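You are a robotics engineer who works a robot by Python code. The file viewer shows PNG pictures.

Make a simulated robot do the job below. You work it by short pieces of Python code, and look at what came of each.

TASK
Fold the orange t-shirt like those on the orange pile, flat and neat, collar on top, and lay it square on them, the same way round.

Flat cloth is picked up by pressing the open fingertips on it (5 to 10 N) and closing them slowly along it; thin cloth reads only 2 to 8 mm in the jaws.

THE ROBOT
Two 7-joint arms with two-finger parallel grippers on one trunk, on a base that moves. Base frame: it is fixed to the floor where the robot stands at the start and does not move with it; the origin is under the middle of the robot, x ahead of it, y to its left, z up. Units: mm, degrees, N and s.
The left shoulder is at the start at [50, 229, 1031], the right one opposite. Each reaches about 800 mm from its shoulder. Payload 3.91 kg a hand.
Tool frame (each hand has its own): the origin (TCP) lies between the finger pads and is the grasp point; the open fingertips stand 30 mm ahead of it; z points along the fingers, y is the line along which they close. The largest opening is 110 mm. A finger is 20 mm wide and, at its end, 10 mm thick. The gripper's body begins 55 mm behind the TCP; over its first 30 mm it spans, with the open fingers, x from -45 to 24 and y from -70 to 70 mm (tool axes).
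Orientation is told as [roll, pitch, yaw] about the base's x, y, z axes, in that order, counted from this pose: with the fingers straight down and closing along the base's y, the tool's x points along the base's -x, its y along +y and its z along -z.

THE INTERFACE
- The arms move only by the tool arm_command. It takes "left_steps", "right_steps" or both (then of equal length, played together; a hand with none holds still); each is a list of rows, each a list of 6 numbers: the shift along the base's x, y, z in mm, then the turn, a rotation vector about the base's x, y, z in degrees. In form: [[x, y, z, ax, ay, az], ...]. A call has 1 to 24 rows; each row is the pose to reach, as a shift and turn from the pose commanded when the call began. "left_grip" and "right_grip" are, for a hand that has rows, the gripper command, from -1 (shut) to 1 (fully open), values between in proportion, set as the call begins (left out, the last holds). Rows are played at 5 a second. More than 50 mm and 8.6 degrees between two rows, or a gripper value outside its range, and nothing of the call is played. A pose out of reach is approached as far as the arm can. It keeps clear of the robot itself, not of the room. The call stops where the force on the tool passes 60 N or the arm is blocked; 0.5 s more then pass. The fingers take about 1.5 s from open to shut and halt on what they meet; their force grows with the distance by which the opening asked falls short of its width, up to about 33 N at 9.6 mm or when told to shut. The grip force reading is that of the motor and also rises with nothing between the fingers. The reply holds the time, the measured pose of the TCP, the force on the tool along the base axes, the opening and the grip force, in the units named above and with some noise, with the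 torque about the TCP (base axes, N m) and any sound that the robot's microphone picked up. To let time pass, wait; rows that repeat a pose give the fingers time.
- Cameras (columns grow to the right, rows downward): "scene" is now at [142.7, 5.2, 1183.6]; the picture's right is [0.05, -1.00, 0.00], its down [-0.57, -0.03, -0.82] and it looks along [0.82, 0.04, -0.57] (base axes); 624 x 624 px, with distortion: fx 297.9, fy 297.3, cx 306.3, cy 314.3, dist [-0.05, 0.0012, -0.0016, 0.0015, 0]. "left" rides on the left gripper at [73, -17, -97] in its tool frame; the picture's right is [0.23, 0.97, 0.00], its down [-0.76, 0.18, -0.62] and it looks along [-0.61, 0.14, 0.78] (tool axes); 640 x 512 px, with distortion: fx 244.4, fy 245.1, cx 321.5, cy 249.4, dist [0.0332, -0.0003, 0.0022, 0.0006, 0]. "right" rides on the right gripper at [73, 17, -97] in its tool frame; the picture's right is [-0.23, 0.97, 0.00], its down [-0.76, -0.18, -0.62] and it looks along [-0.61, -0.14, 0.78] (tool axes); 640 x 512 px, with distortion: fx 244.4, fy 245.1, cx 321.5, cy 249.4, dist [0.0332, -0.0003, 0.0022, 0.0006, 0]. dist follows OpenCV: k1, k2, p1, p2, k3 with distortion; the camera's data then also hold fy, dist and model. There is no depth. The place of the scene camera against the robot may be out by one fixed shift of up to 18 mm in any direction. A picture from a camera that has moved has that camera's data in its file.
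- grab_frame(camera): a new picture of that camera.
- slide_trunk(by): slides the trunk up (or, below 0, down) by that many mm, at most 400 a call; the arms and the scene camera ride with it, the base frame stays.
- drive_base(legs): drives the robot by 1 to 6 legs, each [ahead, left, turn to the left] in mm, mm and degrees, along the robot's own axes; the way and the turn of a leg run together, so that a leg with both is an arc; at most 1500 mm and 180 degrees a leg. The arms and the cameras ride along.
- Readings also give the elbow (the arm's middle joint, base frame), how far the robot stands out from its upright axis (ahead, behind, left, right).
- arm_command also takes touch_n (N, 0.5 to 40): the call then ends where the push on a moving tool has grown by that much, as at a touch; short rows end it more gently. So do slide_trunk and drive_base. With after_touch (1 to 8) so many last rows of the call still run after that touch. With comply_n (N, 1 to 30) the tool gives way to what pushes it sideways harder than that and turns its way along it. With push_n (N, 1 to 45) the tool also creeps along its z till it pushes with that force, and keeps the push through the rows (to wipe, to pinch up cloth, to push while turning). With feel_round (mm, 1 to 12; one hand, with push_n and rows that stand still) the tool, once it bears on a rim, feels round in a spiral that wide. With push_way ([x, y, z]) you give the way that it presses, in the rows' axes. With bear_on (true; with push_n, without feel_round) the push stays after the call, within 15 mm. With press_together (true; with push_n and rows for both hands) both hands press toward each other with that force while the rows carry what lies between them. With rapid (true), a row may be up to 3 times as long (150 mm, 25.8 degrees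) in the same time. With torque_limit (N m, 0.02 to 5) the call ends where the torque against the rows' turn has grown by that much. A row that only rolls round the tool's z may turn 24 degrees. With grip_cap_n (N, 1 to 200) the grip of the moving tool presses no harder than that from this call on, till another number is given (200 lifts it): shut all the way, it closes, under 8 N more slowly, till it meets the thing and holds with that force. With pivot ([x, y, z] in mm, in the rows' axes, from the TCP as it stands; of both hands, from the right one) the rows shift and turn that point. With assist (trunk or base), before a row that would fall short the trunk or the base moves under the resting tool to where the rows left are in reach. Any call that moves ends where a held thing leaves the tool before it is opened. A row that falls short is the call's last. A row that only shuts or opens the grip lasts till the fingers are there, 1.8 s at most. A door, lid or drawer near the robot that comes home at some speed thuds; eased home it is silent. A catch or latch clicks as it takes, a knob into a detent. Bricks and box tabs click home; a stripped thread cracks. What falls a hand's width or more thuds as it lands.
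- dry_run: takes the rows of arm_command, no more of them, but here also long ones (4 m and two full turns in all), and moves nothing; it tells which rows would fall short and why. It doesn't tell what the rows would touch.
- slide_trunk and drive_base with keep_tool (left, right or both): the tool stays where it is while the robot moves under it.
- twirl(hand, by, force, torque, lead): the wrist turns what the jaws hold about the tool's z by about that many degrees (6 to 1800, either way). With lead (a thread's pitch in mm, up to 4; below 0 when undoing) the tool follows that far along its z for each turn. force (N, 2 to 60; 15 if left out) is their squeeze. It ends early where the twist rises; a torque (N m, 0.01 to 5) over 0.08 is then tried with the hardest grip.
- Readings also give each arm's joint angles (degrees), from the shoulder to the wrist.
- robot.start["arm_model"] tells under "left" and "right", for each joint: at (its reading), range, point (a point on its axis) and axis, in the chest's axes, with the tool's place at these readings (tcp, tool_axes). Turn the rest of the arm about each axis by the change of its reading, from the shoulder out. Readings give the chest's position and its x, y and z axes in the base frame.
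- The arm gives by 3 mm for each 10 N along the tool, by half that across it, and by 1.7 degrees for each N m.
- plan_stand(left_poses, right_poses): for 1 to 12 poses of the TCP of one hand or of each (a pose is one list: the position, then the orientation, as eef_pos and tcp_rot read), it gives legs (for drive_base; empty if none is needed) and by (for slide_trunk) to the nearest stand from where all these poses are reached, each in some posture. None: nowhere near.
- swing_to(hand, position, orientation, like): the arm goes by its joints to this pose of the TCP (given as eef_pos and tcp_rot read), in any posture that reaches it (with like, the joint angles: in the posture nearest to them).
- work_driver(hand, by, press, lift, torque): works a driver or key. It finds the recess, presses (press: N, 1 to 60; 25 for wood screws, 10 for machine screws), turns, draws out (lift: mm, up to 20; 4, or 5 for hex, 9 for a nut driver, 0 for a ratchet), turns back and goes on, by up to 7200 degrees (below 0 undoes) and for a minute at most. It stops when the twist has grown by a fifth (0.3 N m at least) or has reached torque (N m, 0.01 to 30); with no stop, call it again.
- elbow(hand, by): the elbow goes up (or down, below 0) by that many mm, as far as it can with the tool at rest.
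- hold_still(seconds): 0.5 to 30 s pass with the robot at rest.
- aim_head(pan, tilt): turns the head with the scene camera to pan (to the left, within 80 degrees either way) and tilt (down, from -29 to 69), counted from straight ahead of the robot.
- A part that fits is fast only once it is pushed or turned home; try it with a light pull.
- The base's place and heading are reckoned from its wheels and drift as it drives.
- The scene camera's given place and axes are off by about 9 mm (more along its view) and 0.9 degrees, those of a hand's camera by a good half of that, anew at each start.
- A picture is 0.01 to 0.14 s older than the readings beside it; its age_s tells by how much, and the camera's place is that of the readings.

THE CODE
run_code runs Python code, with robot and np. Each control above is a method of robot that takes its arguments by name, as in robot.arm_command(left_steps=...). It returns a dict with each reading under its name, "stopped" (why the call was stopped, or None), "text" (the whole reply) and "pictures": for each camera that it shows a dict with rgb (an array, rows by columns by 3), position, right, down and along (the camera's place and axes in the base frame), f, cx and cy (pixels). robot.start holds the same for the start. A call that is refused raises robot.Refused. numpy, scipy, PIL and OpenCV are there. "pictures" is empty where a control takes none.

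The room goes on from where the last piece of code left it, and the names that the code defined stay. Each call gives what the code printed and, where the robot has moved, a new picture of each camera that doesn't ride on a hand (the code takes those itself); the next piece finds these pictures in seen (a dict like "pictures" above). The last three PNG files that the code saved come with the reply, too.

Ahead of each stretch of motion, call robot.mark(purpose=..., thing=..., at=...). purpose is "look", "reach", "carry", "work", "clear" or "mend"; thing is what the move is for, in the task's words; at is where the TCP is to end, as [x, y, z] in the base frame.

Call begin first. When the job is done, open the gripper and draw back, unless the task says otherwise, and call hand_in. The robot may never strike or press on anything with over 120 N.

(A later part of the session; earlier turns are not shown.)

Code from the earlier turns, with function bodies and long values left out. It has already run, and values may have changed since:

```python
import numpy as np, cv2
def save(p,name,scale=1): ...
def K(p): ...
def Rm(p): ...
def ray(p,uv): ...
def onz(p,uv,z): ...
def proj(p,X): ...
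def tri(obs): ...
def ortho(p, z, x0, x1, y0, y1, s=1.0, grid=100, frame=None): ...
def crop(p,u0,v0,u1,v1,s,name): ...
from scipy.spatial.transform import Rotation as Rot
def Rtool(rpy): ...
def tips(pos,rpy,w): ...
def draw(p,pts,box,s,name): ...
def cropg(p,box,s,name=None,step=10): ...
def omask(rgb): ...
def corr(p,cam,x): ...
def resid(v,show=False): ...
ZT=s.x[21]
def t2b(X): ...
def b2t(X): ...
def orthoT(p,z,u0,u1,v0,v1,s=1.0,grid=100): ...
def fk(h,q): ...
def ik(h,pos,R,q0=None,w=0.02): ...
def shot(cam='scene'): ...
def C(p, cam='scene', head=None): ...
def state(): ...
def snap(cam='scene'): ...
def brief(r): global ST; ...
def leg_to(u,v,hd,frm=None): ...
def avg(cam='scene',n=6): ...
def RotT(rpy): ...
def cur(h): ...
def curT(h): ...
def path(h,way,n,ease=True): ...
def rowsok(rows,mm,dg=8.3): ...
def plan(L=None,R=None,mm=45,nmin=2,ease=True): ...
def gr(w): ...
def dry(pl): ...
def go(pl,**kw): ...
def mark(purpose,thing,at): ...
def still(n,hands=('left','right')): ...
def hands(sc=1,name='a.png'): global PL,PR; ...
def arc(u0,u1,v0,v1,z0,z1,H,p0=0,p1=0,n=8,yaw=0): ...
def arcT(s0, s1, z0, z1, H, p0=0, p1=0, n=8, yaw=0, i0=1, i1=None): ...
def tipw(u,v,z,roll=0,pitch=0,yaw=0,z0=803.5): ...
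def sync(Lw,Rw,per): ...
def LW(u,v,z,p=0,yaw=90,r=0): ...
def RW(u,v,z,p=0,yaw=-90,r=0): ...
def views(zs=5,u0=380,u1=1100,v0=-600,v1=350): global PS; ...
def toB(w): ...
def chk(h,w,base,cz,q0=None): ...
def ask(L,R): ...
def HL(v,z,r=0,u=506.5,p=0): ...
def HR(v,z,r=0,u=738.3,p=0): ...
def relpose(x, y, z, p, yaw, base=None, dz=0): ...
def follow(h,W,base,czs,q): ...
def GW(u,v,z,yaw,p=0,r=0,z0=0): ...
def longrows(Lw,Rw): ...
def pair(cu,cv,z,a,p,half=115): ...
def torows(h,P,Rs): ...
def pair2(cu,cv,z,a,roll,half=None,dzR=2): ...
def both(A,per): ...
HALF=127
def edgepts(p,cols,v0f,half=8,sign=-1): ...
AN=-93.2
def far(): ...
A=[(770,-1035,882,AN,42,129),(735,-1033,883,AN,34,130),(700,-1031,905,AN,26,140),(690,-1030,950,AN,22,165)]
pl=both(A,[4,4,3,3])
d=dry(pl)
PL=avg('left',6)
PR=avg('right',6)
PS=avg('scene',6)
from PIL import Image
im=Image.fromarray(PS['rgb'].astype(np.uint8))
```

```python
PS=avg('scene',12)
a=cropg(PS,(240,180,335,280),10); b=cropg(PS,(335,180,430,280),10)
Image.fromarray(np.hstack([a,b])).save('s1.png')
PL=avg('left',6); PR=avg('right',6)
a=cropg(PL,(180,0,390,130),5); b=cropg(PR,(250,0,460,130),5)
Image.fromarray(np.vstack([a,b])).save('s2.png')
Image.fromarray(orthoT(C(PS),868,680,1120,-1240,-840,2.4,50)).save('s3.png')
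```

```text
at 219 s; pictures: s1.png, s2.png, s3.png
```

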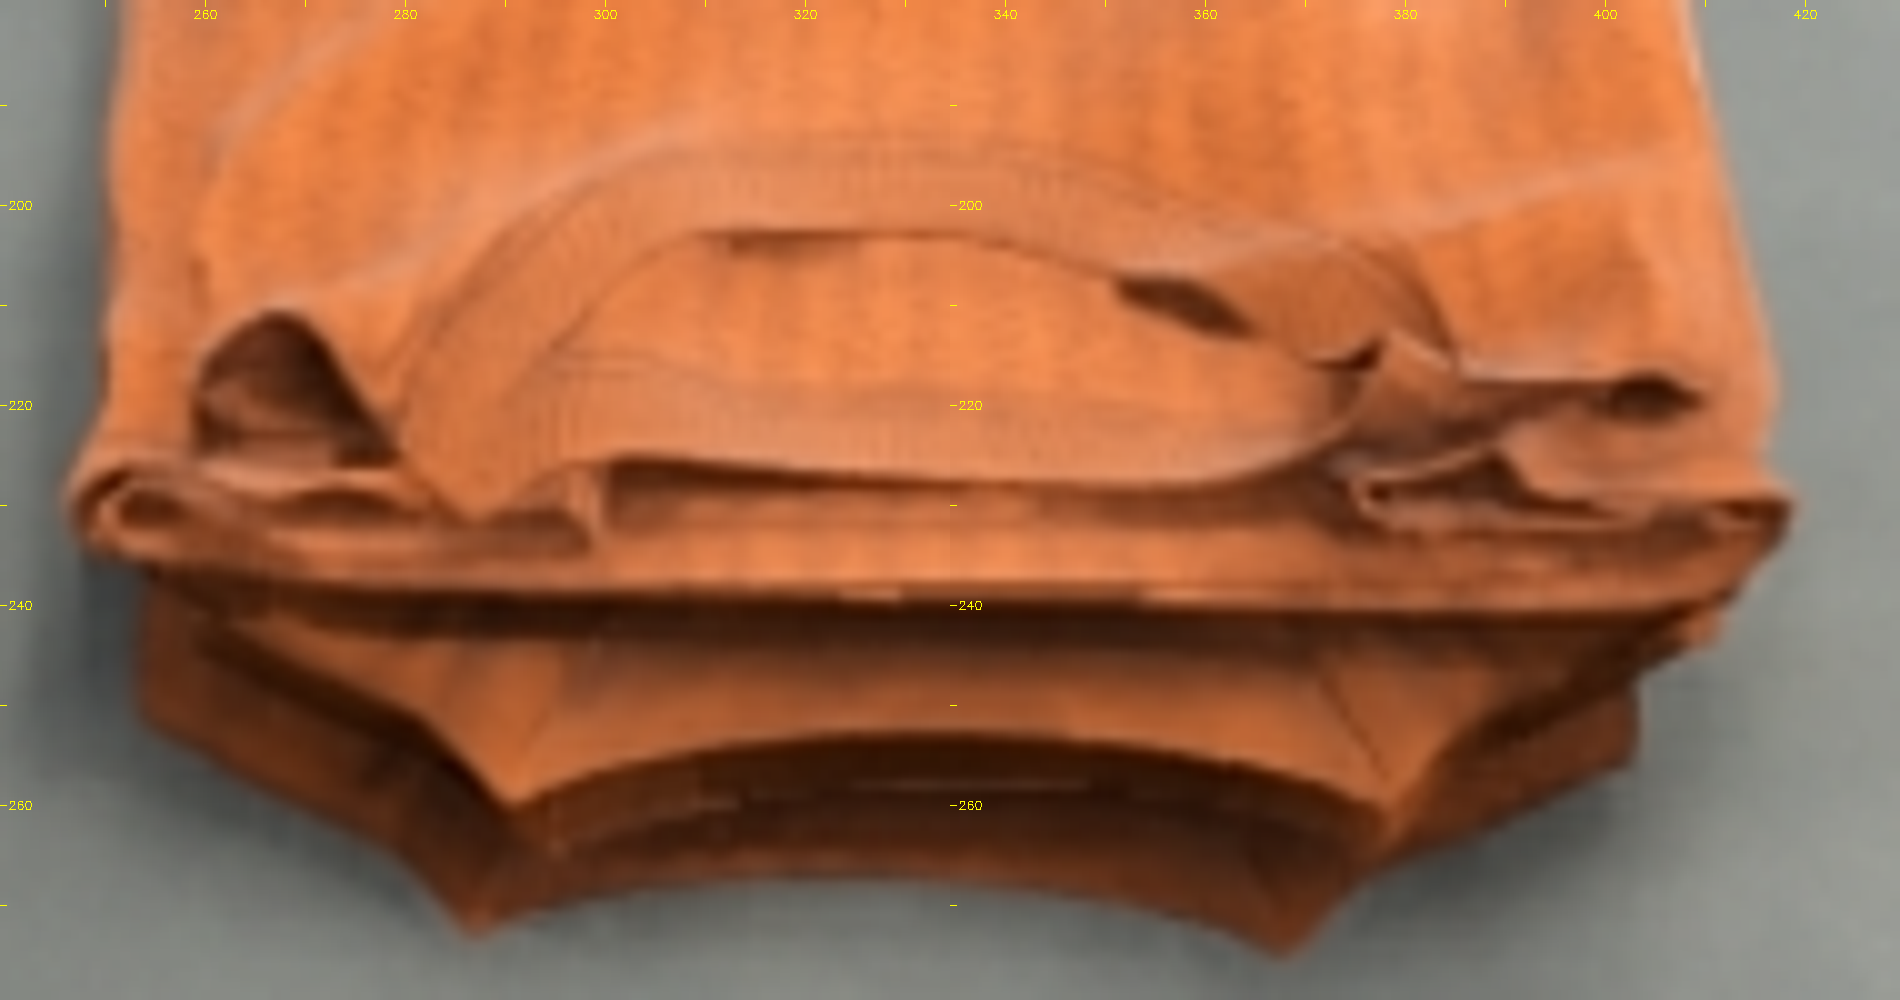

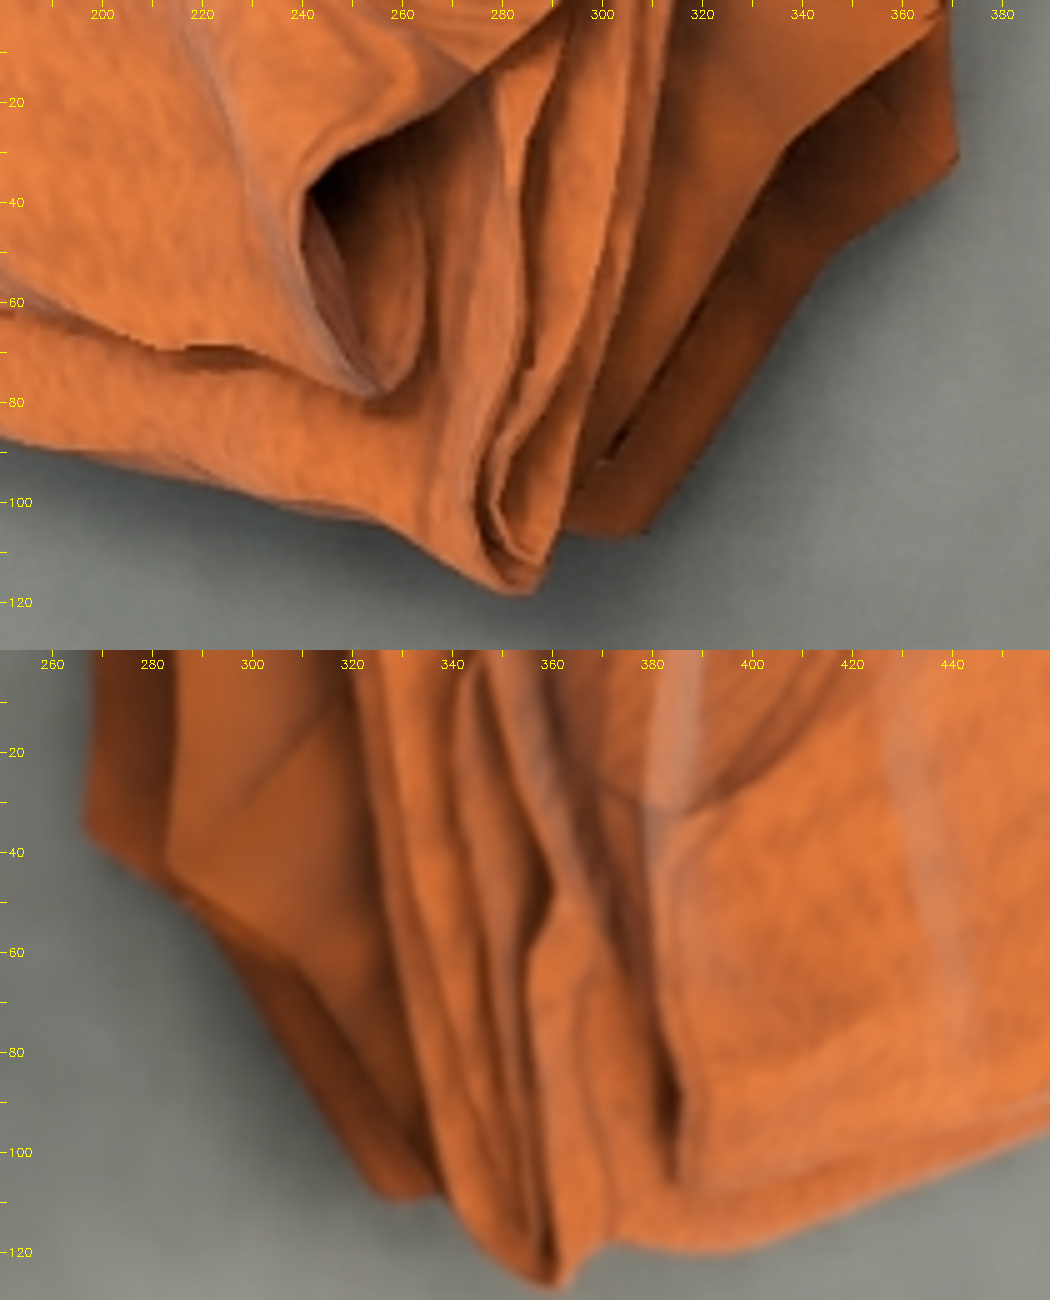

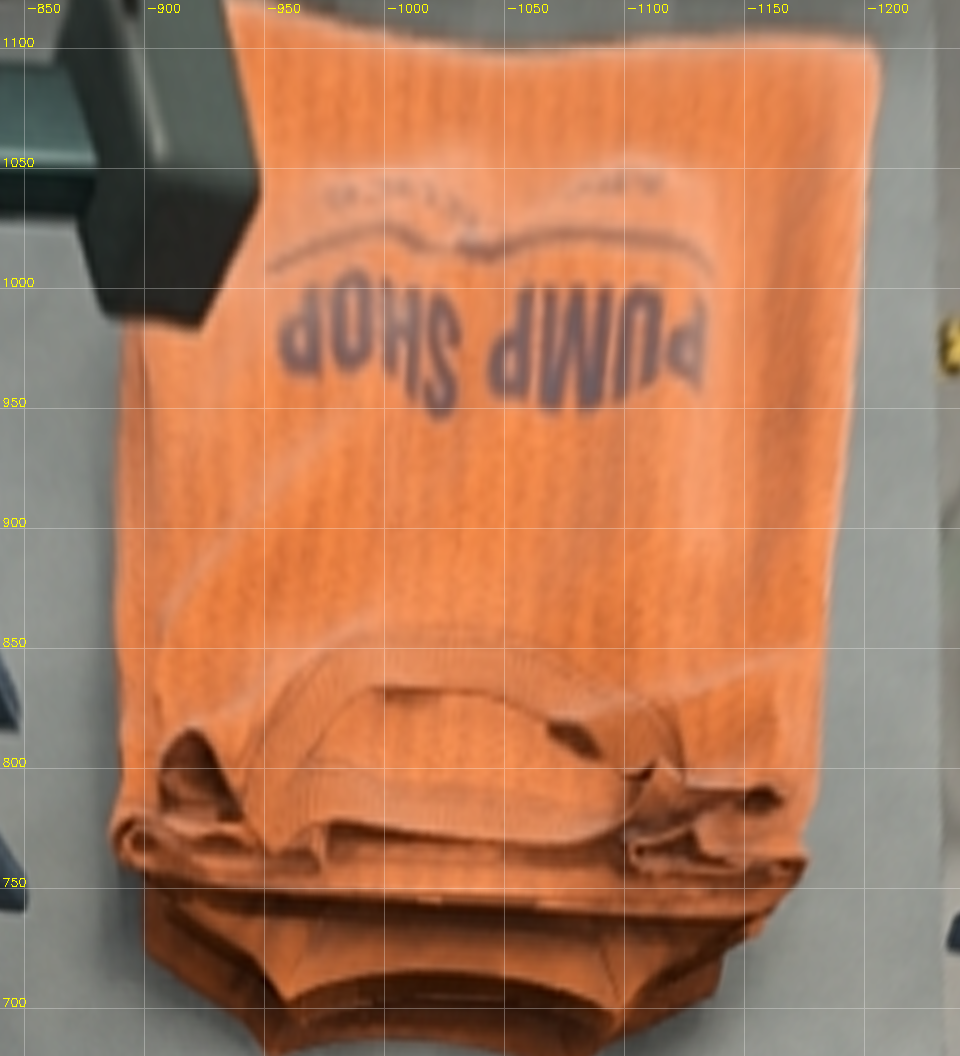

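```python
print(HALF)
cS,cL,cR=C(PS),C(PL,'left'),C(PR,'right')
pts={'Rcorner':((409.5,219),cR,(387,107)),'Rjunc':((385.5,216.5),cR,(379,32)),'Rhem':((418.5,230),cR,(361,127)),'Rhemkink':((390,223),cR,(361,48)),
'Rpiletip':((378,263),cR,(283,43)),'Rpiletip0':((368,275),cR,(266,35)),
'Ltop':((268,210.5),cL,(240,38)),'Lcorner':((259,220),cL,(256,78)),'Lhem':((246,229),cL,(282,118)),'Lpiletip0':((287,273),cL,(371,31)),'Lpiletip':((291,260),cL,(368,2))}
for k,(s,c,h) in pts.items():
    try:
        o=tri(cS,s,c,h); print(k,np.round(b2t(o[0]),1),o[1:])
    except Exception as e:
        print(k,e); break
```

```text
127
Rcorner tri() takes 1 positional argument but 4 were given
at 219 s; pictures: none, as the robot has not moved
```

```python
for k,(s,c,h) in pts.items():
    o=tri([(cS,s),(c,h)]); print(k,np.round(b2t(o[0]),1),o[1])
for px in [(285,231),(298,226),(298,234),(330,227),(330,239),(378,213),(375,228),(280,222)]:
    print(px,[np.round(b2t(onz(cS,px,z)[0]),0)[:2].tolist() for z in (860,870,880,890)])
print(b2t(np.array(cS['position'])),b2t(np.array(cL['position'])),b2t(np.array(cR['position'])))
```

```text
Rcorner [  785.  -1168.8   868. ] [array([1.8, 0.9]), array([ 1.9, -4.6])]
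Rjunc [  774.5 -1120.1   883.8] [array([1.3, 1.2]), array([ 2.9, -5.3])]
Rhem [  754.2 -1174.5   873.6] [array([1.3, 0.4]), array([ 0.7, -2.9])]
Rhemkink [  758.8 -1124.5   884.7] [array([1.3, 1. ]), array([ 2.2, -4.8])]
Rpiletip [  720.4 -1107.8   832.6] [array([0.2, 0.1]), array([ 0.2, -0.7])]
Rpiletip0 [  717.7 -1097.1   801.4] [array([0.8, 0.6]), array([ 0.5, -2.8])]
Ltop [ 780.3 -925.   899.6] [array([-0.2,  0.1]), array([-0.3, -0.9])]
Lcorner [ 785.3 -906.5  875.6] [array([-0.6,  0.1]), array([-0.3, -1.9])]
Lhem [ 759.2 -887.4  881.9] [array([-0.6, -0. ]), array([ 0.1, -1.6])]
Lpiletip0 [ 728.8 -949.   800.8] [array([-0.8,  0.3]), array([ 0. , -2.5])]
Lpiletip [ 725.1 -957.9  840.9] [array([-0.7,  0.3]), array([-0.1, -3.1])]
(285, 231) [[774.0, -950.0], [764.0, -951.0], [754.0, -951.0], [744.0, -952.0]]
(298, 226) [[785.0, -973.0], [775.0, -973.0], [764.0, -973.0], [754.0, -973.0]]
(298, 234) [[766.0, -972.0], [756.0, -972.0], [746.0, -972.0], [737.0, -972.0]]
(330, 227) [[780.0, -1028.0], [770.0, -1026.0], [760.0, -1025.0], [750.0, -1023.0]]
(330, 239) [[753.0, -1026.0], [743.0, -1024.0], [734.0, -1023.0], [724.0, -1021.0]]
(378, 213) [[812.0, -1117.0], [801.0, -1113.0], [790.0, -1109.0], [779.0, -1105.0]]
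(375, 228) [[776.0, -1105.0], [766.0, -1102.0], [755.0, -1098.0], [745.0, -1095.0]]
(280, 222) [[796.0, -942.0], [785.0, -942.0], [775.0, -943.0], [764.0, -944.0]]
[ 400.41 -970.1  1232.23] [ 664.95 -922.41 1059.34] [  651.78 -1118.04  1075.53]
at 219 s; pictures: none, as the robot has not moved
```

```python
def HP(h,u,v,z,roll,lean=0,yaw=0):
    s=-1 if h=='left' else 1
    R=Rot.from_euler('z',AN+yaw,degrees=True)*Rot.from_euler('x',roll,degrees=True)*Rot.from_euler('y',s*lean,degrees=True)*Rot.from_euler('z',180 if h=='left' else 0,degrees=True)
    return tipw(u,v,z,*R.as_euler('xyz',degrees=True),0)
Lw=[HP('left',748,-918,925,40,8)]; Rw=[HP('right',748,-1128,925,40,8)]
pl=sync(Lw,Rw,[5]); d=dry(pl); print(d['text'] if isinstance(d,dict) else d)
if 'short' not in d['text']:
    mark('reach','shoulders of the orange t-shirt',Lw[-1])
    r=go(pl,left_grip=gr(30),right_grip=gr(30))
    hands(); PS=avg()
    a=cropg(PL,(200,40,440,260),4); b=cropg(PR,(200,40,440,260),4)
    Image.fromarray(np.hstack([a,b])).save('s2.png')
    cropg(PS,(220,160,450,290),6,'s1.png')
```

```text
rows ok [np.True_, np.True_]
rows 5 every row is in reach
every row is in reach
t 220.9 stopped None
  left [ 728.9 -912.7  947.2] [-40.2   6.   81.9] F [0.3, -0.9, -1.2] w 30.4 gf 0.1 [103.0, 30.7, -110.3, 126.4, -131.7, 71.1, 14.2]
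  right [  729.1 -1129.8   947.6] [ 40.    6.  -88.3] F [-0.1, -0.3, -0.2] w 30.4 gf 0.1 [99.4, 53.2, -107.8, 131.1, -132.9, 65.8, -1.9]
  base [ 284.3 -952.1] -2.5 chest z 1125.9 out [490.0, 300.0, 440.0, 530.0]
at 221 s; pictures: scene, a.png, s2.png, s1.png
```

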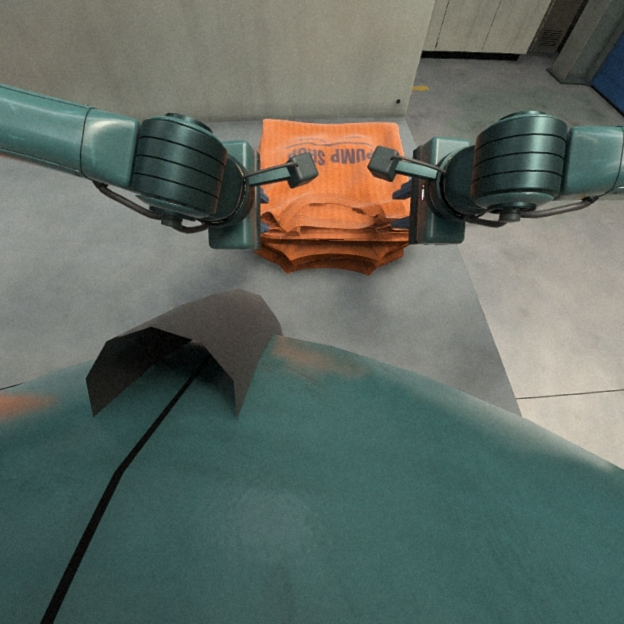

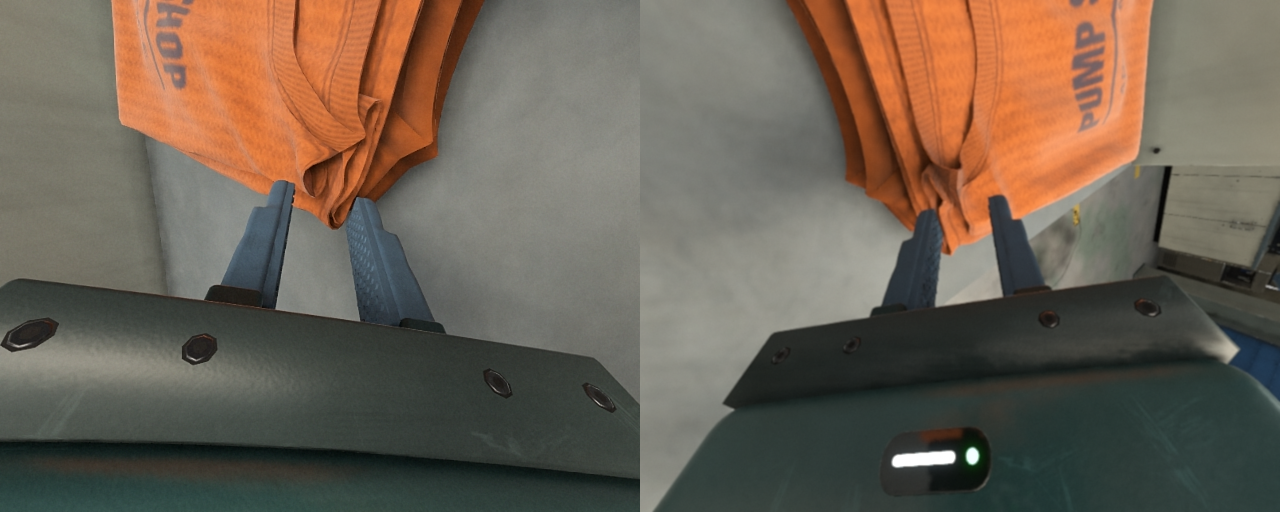

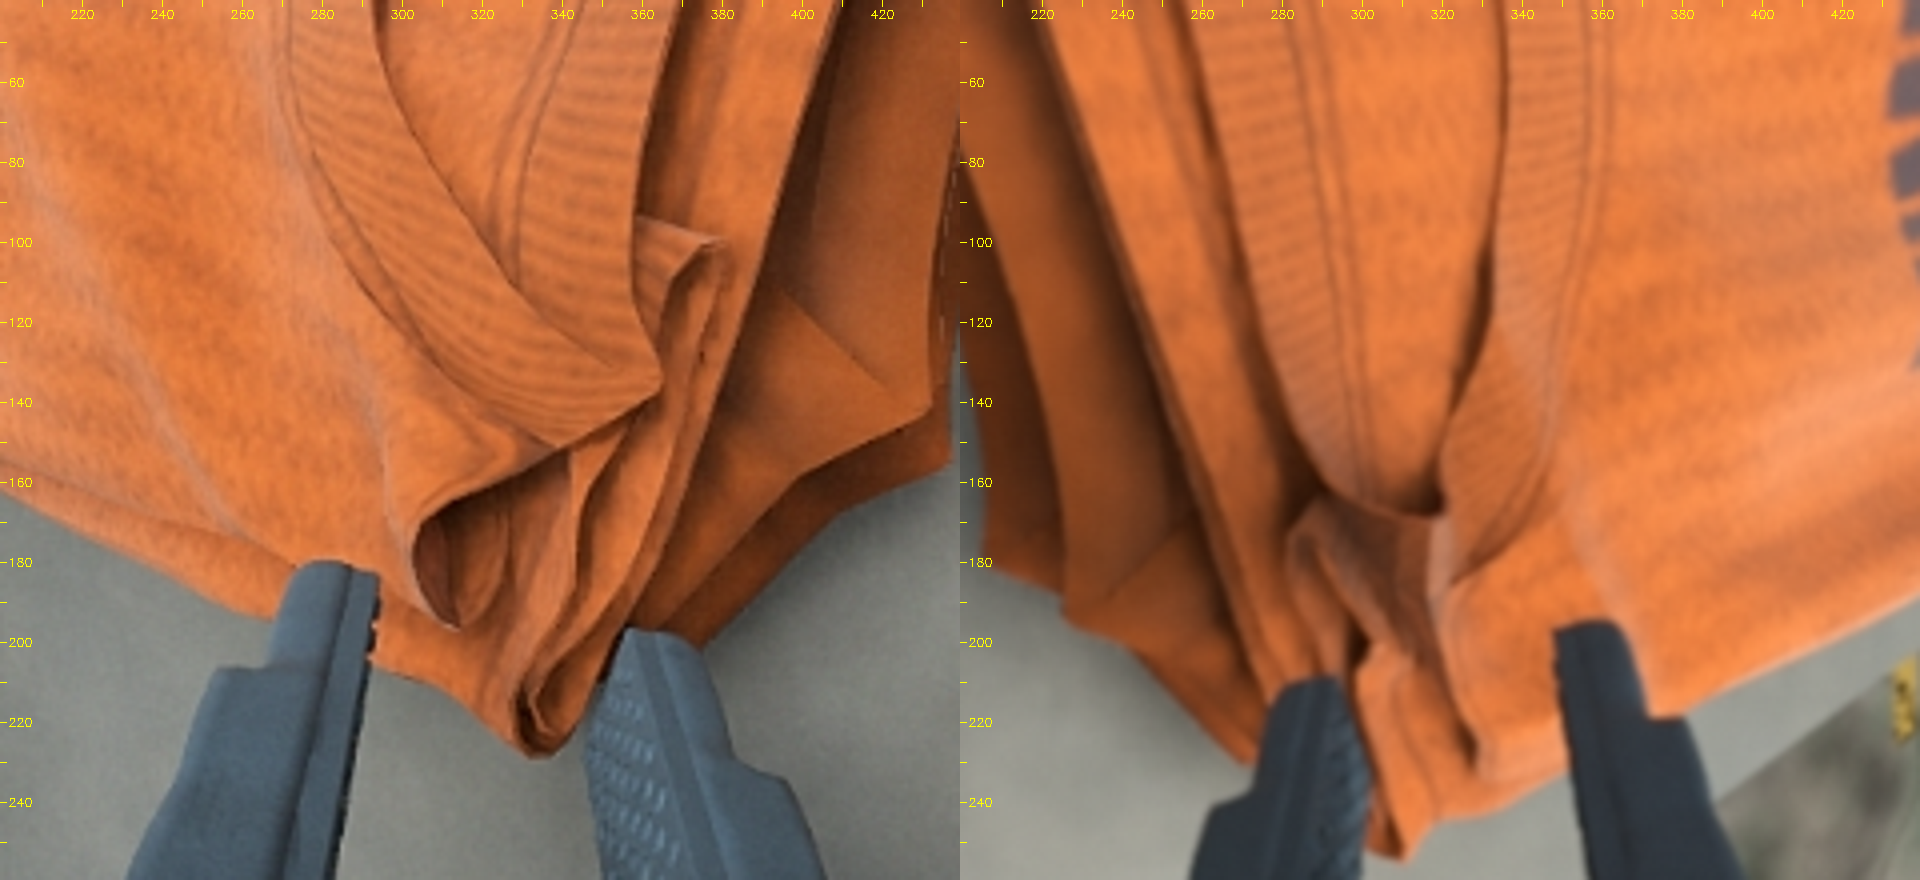

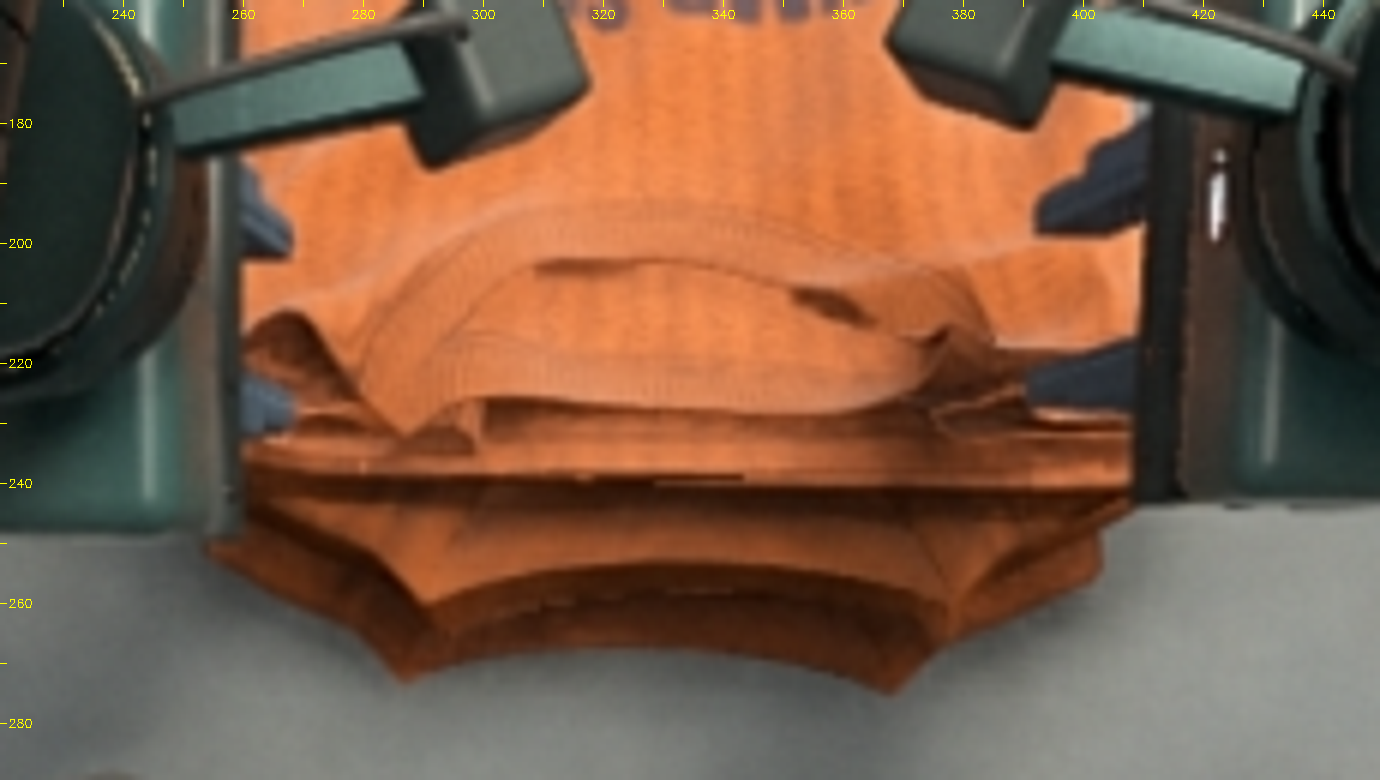

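```python
cS2,cL2,cR2=C(PS),C(PL,'left'),C(PR,'right')
Q={'Ltop':[(cS2,(268,210.5)),(cL,(240,38)),(cL2,(303,172))],
'Lcorner':[(cS,(259,220)),(cL,(256,78)),(cL2,(314,196))],
'Lhem':[(cS,(246,229)),(cL,(282,118)),(cL2,(335,228))],
'Ltip':[(cS2,(286,231.5)),(cL2,(364.5,137))],
'Ljunc':[(cS2,(279,222)),(cL2,(340,151))],
'Lhemin':[(cS2,(298,226)),(cL2,(379,100))],
'Rtip':[(cS2,(378,213)),(cR2,(319,168))],
'Rjunc':[(cS2,(385.5,216.5)),(cR,(379,32)),(cR2,(321,186))],
'Rcorner':[(cS,(409.5,219)),(cR,(387,107)),(cR2,(331,234))],
'Rkink':[(cS,(390,223)),(cR,(361,48)),(cR2,(303,201))],
'Rhemin':[(cS2,(374.5,227.5)),(cR2,(283,171))],
'Rhem':[(cS,(418.5,230)),(cR,(361,127)),(cR2,(310,254))]}
for k,o in Q.items():
    X,e=tri(o); print(k,np.round(b2t(X),1),[x.tolist() for x in e])
    if len(o)==3:
        X,e=tri(o[1:]); print('    hand only',np.round(b2t(X),1),[x.tolist() for x in e])
def fingertips(w,op):
    R=RotT(w[3:6]); 
    M=Rtool(w[3:6]); p=np.array(w[:3])
    out=[]
    for s in (-1,1):
        out.append([p+M@np.array([x,s*y,30]) for x,y in ((-10,op/2),(10,op/2),(10,op/2+10),(-10,op/2+10))])
    return np.array(out)
def drawf(img,c,w,op,box,s,col=(0,255,0)):
    for f in fingertips(w,op):
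        uv=proj(c,np.array([t2b(q) for q in f]))
        q=((uv-np.array(box[:2])+.5)*s).astype(np.int32)
        cv2.polylines(img,[q],True,col,1)
box=(240,100,420,280)
a=cropg(PL,box,5); b=cropg(PR,box,5)
drawf(a,cL2,Lw[0],30.4,box,5); drawf(b,cR2,Rw[0],30.4,box,5)
Image.fromarray(np.hstack([a,b])).save('s2.png')
```

```text
Ltop [ 780.  -925.1  900.6] [[-0.2, 0.1], [-1.0, -1.2], [0.5, 0.4]]
    hand only [ 780.8 -924.8  899.5] [[-0.9, -0.5], [0.7, 0.4]]
Lcorner [ 783.7 -906.4  878.4] [[-1.0, -0.4], [-0.5, -1.3], [1.6, -1.0]]
    hand only [ 782.4 -906.   880.8] [[-0.9, -0.4], [0.8, 0.4]]
Lhem [ 761.5 -887.2  878.4] [[-0.3, 0.5], [-0.3, -2.6], [-1.0, 1.4]]
    hand only [ 767.  -883.4  867.5] [[-0.1, -0.0], [0.1, 0.0]]
Ltip [ 755.5 -952.3  878. ] [[-0.4, 0.0], [0.3, -1.0]]
Ljunc [ 760.3 -942.5  894.4] [[-0.1, -0.0], [0.1, -0.2]]
Lhemin [ 739.4 -970.7  904.3] [[-1.2, 0.3], [0.4, -4.8]]
Rtip [  772.5 -1104.1   896.7] [[1.0, 0.1], [-0.3, -2.4]]
Rjunc [  775.4 -1120.6   884.6] [[1.5, 0.8], [4.9, -5.1], [-2.7, -0.4]]
    hand only [  775.4 -1122.    883.3] [[4.0, -1.9], [-3.3, 1.2]]
Rcorner [  780.4 -1167.4   874.1] [[2.7, 0.2], [1.1, -4.1], [-1.1, -1.8]]
    hand only [  781.3 -1170.7   872. ] [[1.0, -0.3], [-0.9, 0.3]]
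Rkink [  758.3 -1124.6   885.5] [[1.5, 0.9], [2.1, -4.5], [-0.4, -0.7]]
    hand only [  759.7 -1126.7   881.2] [[1.3, -0.4], [-1.1, 0.3]]
Rhemin [  751.8 -1098.    885.2] [[1.3, 0.1], [-0.6, -3.4]]
Rhem [  754.2 -1174.6   874. ] [[1.4, 0.3], [0.9, -2.8], [-0.5, -0.2]]
    hand only [  755.9 -1177.7   869.7] [[0.8, -0.2], [-0.7, 0.2]]
at 221 s; pictures: s2.png
```

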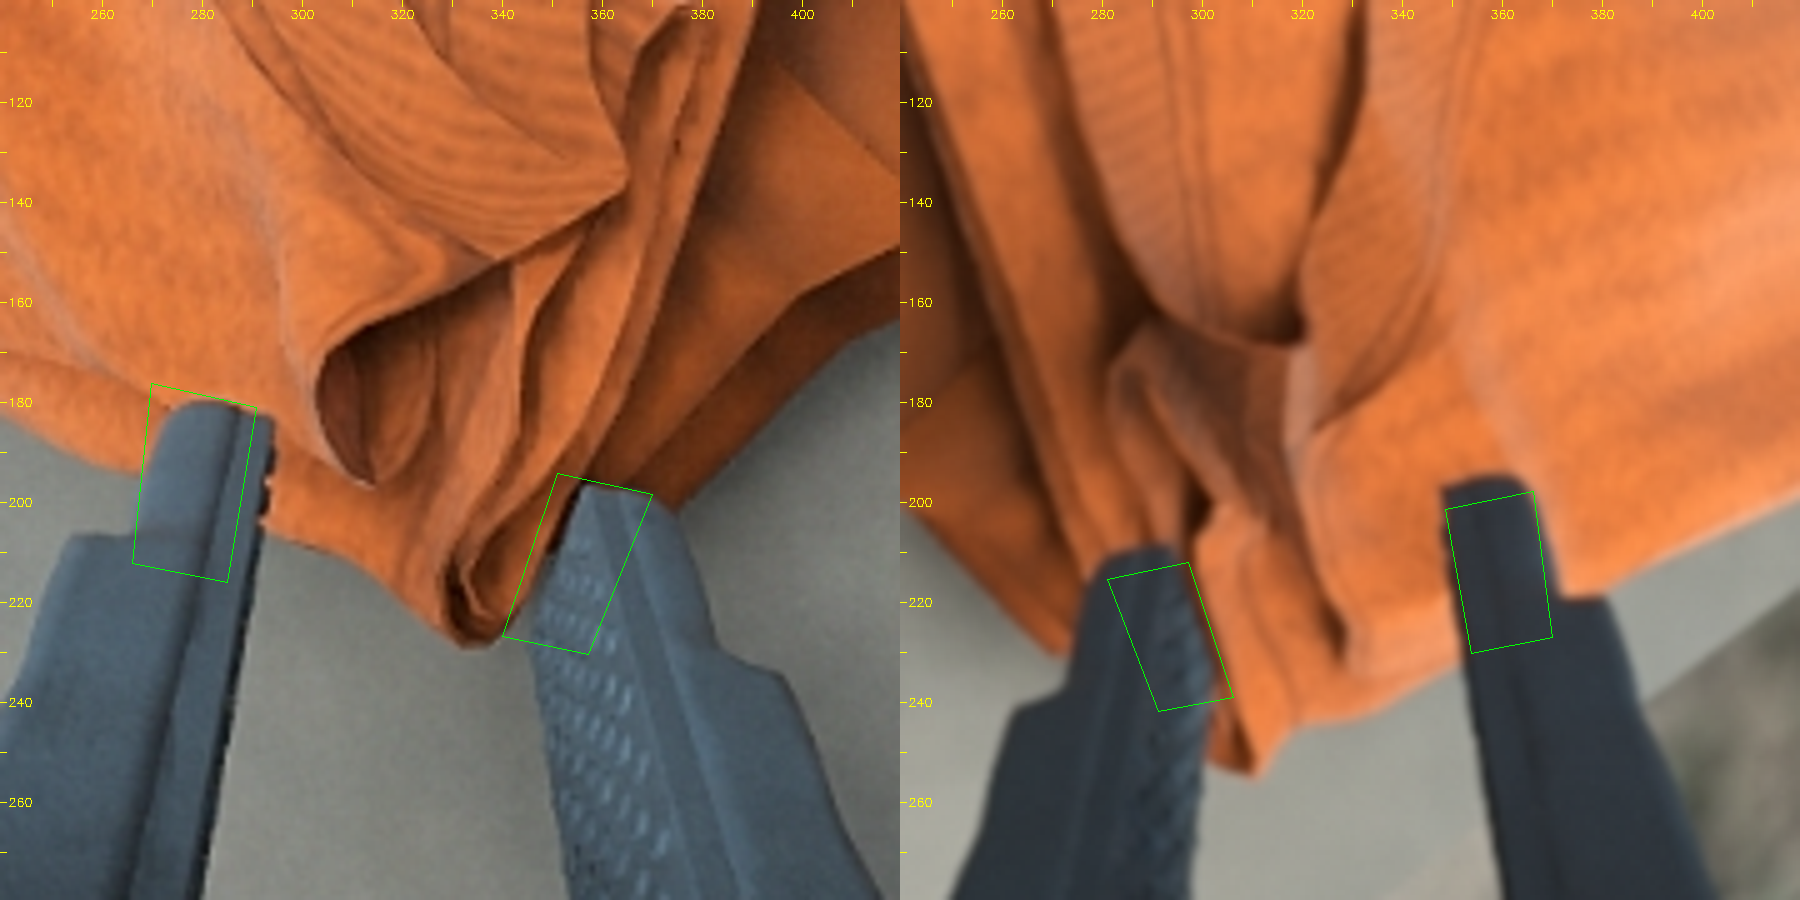

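```python
Lw=[HP('left',775,-921,903,40,8),HP('left',789,-921,893,40,8),HP('left',799,-921,891,40,8)]
Rw=[HP('right',772,-1116,898,40,8),HP('right',784,-1115,885,40,8),HP('right',794,-1115,883.5,40,8)]
pl=sync(Lw,Rw,[3,2,2]); d=dry(pl)
def look2(box=(240,100,420,280),s=5):
    global PS
    hands(); PS=avg()
    a=cropg(PL,box,s); b=cropg(PR,box,s)
    Image.fromarray(np.hstack([a,b])).save('s2.png')
    cropg(PS,(220,100,450,290),6,'s1.png')
if 'short' not in d['text']:
    mark('reach','shoulders of the orange t-shirt',Lw[-1])
    r=go(pl); look2()
```

```text
rows ok [np.True_, np.True_]
rows 7 every row is in reach
t 222.6 stopped None
  left [ 780.1 -916.   913.8] [-40.1   5.9  81.9] F [0.3, -1.3, -0.4] w 30.4 gf 0.1 [98.2, 29.0, -112.1, 114.9, -134.5, 64.0, 8.9]
  right [  774.2 -1118.3   906.7] [ 40.3   6.  -87.8] F [-1.5, -0.5, 1.8] w 30.4 gf 0.0 [94.3, 46.6, -110.0, 119.8, -137.6, 59.4, -1.9]
  base [ 284.3 -952.1] -2.5 chest z 1125.8 out [540.0, 300.0, 430.0, 510.0]
at 224 s; pictures: scene, a.png, s2.png, s1.png
```

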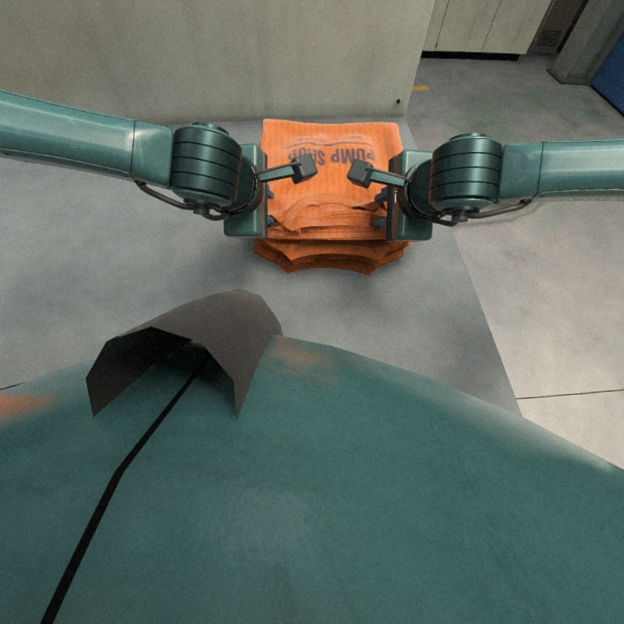

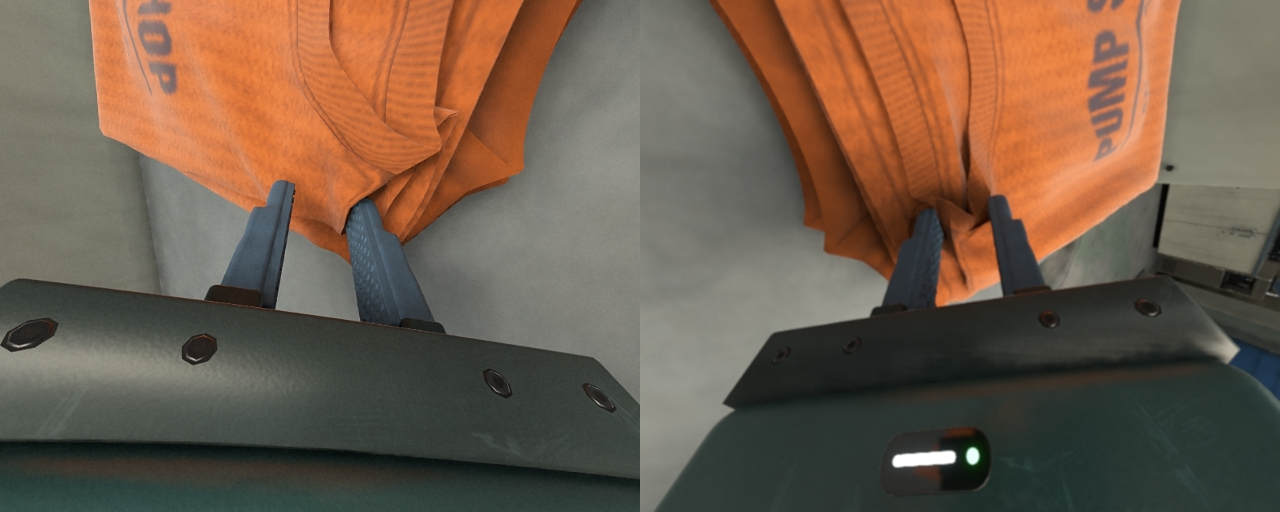

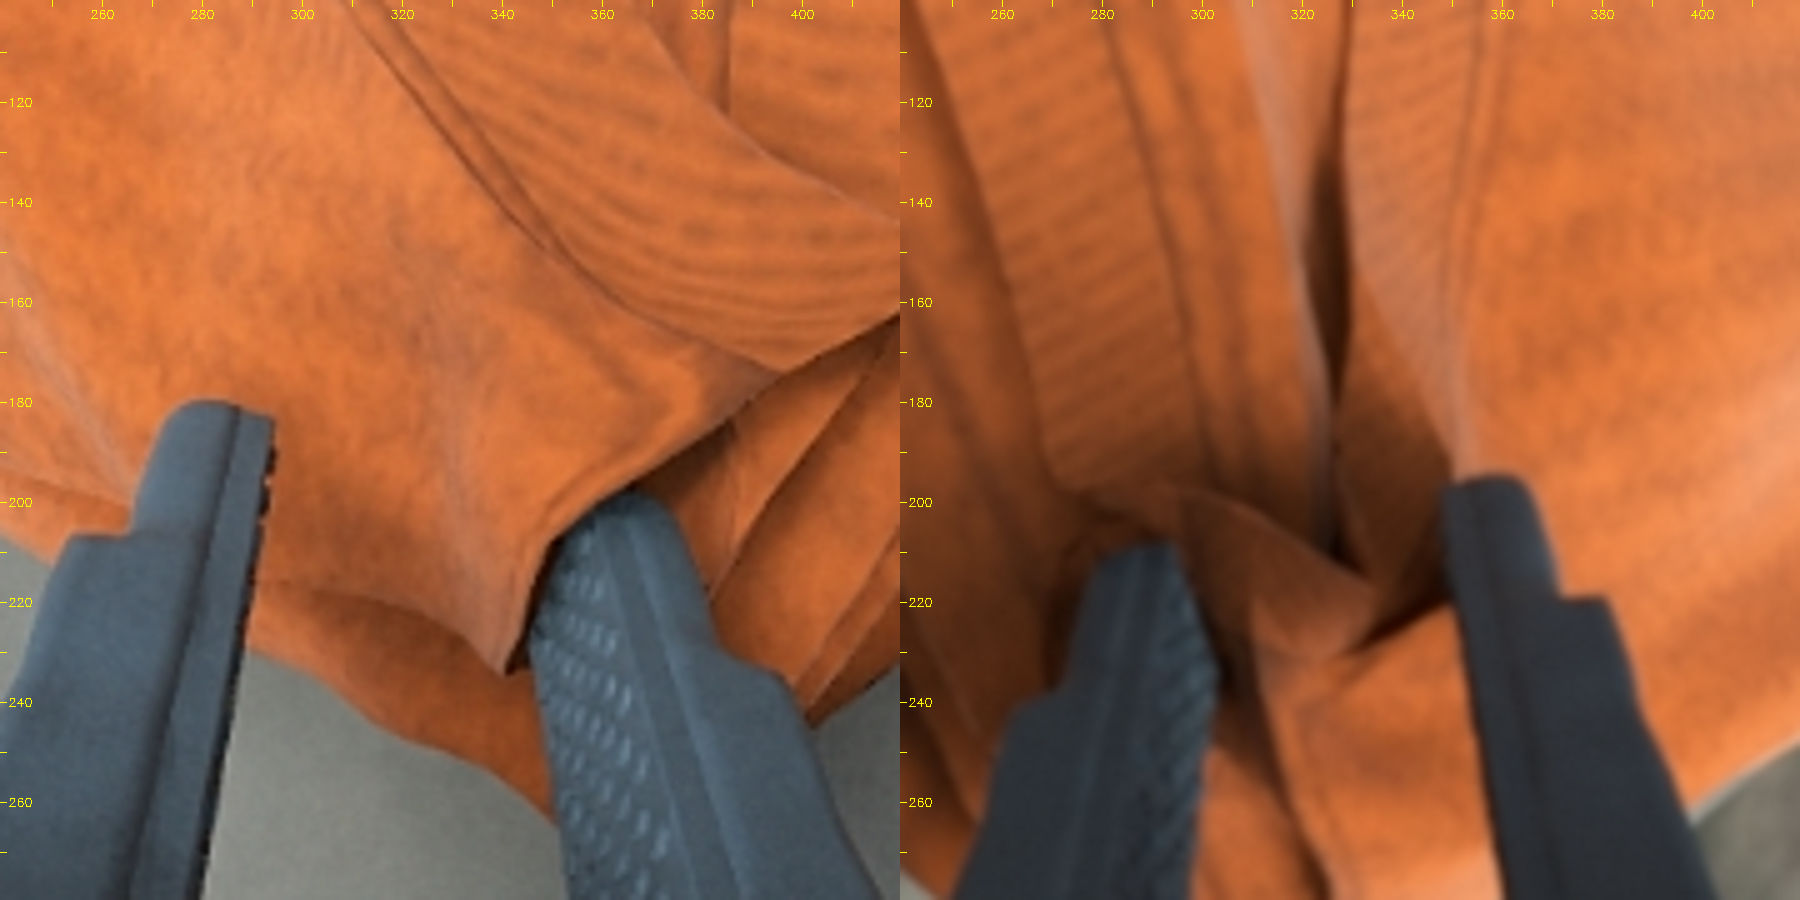

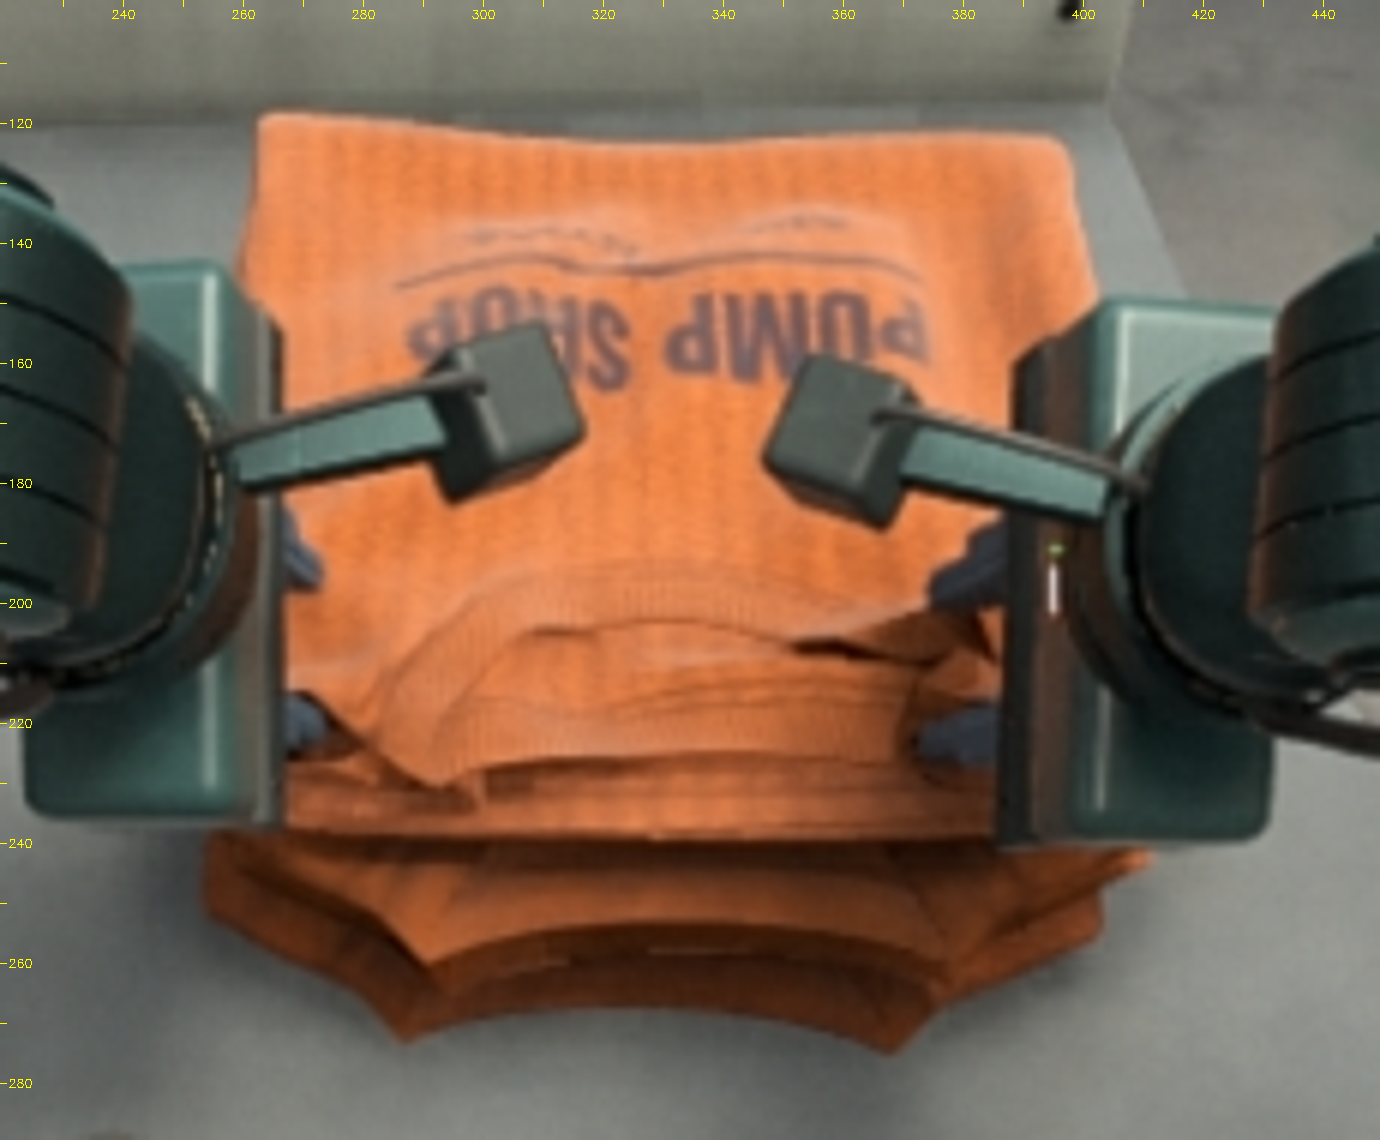

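```python
cS3,cL3,cR3=C(PS),C(PL,'left'),C(PR,'right')
Q={'Ltop':[(cS3,(269,214)),(cL3,(349,208))],
'Ltip':[(cS3,(292.5,230)),(cL3,(441,150))],
'Ljunc':[(cS3,(282.5,222)),(cL3,(396,174))],
'Rtip':[(cS3,(381,208.5)),(cR3,(335,217))],
'Rbase':[(cS3,(369,225)),(cR3,(272,197))]}
for k,o in Q.items():
    X,e=tri(o); X=b2t(X); w=Lw[-1] if k[0]=='L' else Rw[-1]
    print(k,np.round(X,1),[x.tolist() for x in e],'tool',np.round(Rtool(w[3:6]).T@(X-np.array(w[:3])),1))
for px in [(349,208),(341,234),(366,196),(330,200)]:
    print(px,[ (np.round(b2t(onz(cL3,px,z)[0]),0).tolist(), np.round(Rtool(Lw[-1][3:6]).T@(b2t(onz(cL3,px,z)[0])-np.array(Lw[-1][:3])),0).tolist()) for z in (880,887,894)])
PS=avg('scene',12)
cropg(PS,(255,190,305,245),18,'s1.png')
cropg(PL,(310,170,400,260),11,'s2.png')
```

```text
Ltop [ 779.7 -926.7  893.4] [[0.3, 0.2], [-0.8, 0.9]] tool [ 8.7 13.  17. ]
Ltip [ 752.5 -961.   883.9] [[-1.6, -0.0], [3.2, -7.4]] tool [45.3 38.4 13.1]
Ljunc [ 763.7 -947.4  891. ] [[-0.4, -0.1], [0.7, -1.4]] tool [31.1 25.9 12.5]
Rtip [  800.4 -1116.5   882.6] [[0.7, -0.5], [-1.7, -1.6]] tool [-1.8  4.4 34.6]
Rbase [  771.  -1092.3   872.5] [[0.1, -0.0], [-0.2, -0.4]] tool [ 22.1 -25.6  25.9]
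(349, 208) [([786.0, -923.0, 880.0], [2.0, 17.0, 31.0]), ([783.0, -925.0, 887.0], [6.0, 15.0, 23.0]), ([779.0, -927.0, 894.0], [10.0, 13.0, 16.0])]
(341, 234) [([787.0, -907.0, 880.0], [-13.0, 17.0, 28.0]), ([784.0, -910.0, 887.0], [-9.0, 15.0, 21.0]), ([780.0, -914.0, 894.0], [-4.0, 13.0, 14.0])]
(366, 196) [([779.0, -932.0, 880.0], [12.0, 22.0, 27.0]), ([776.0, -933.0, 887.0], [15.0, 20.0, 21.0]), ([773.0, -935.0, 894.0], [18.0, 18.0, 14.0])]
(330, 200) [([799.0, -923.0, 880.0], [1.0, 7.0, 39.0]), ([794.0, -925.0, 887.0], [4.0, 6.0, 31.0]), ([790.0, -928.0, 894.0], [8.0, 5.0, 23.0])]
at 224 s; pictures: s1.png, s2.png
```

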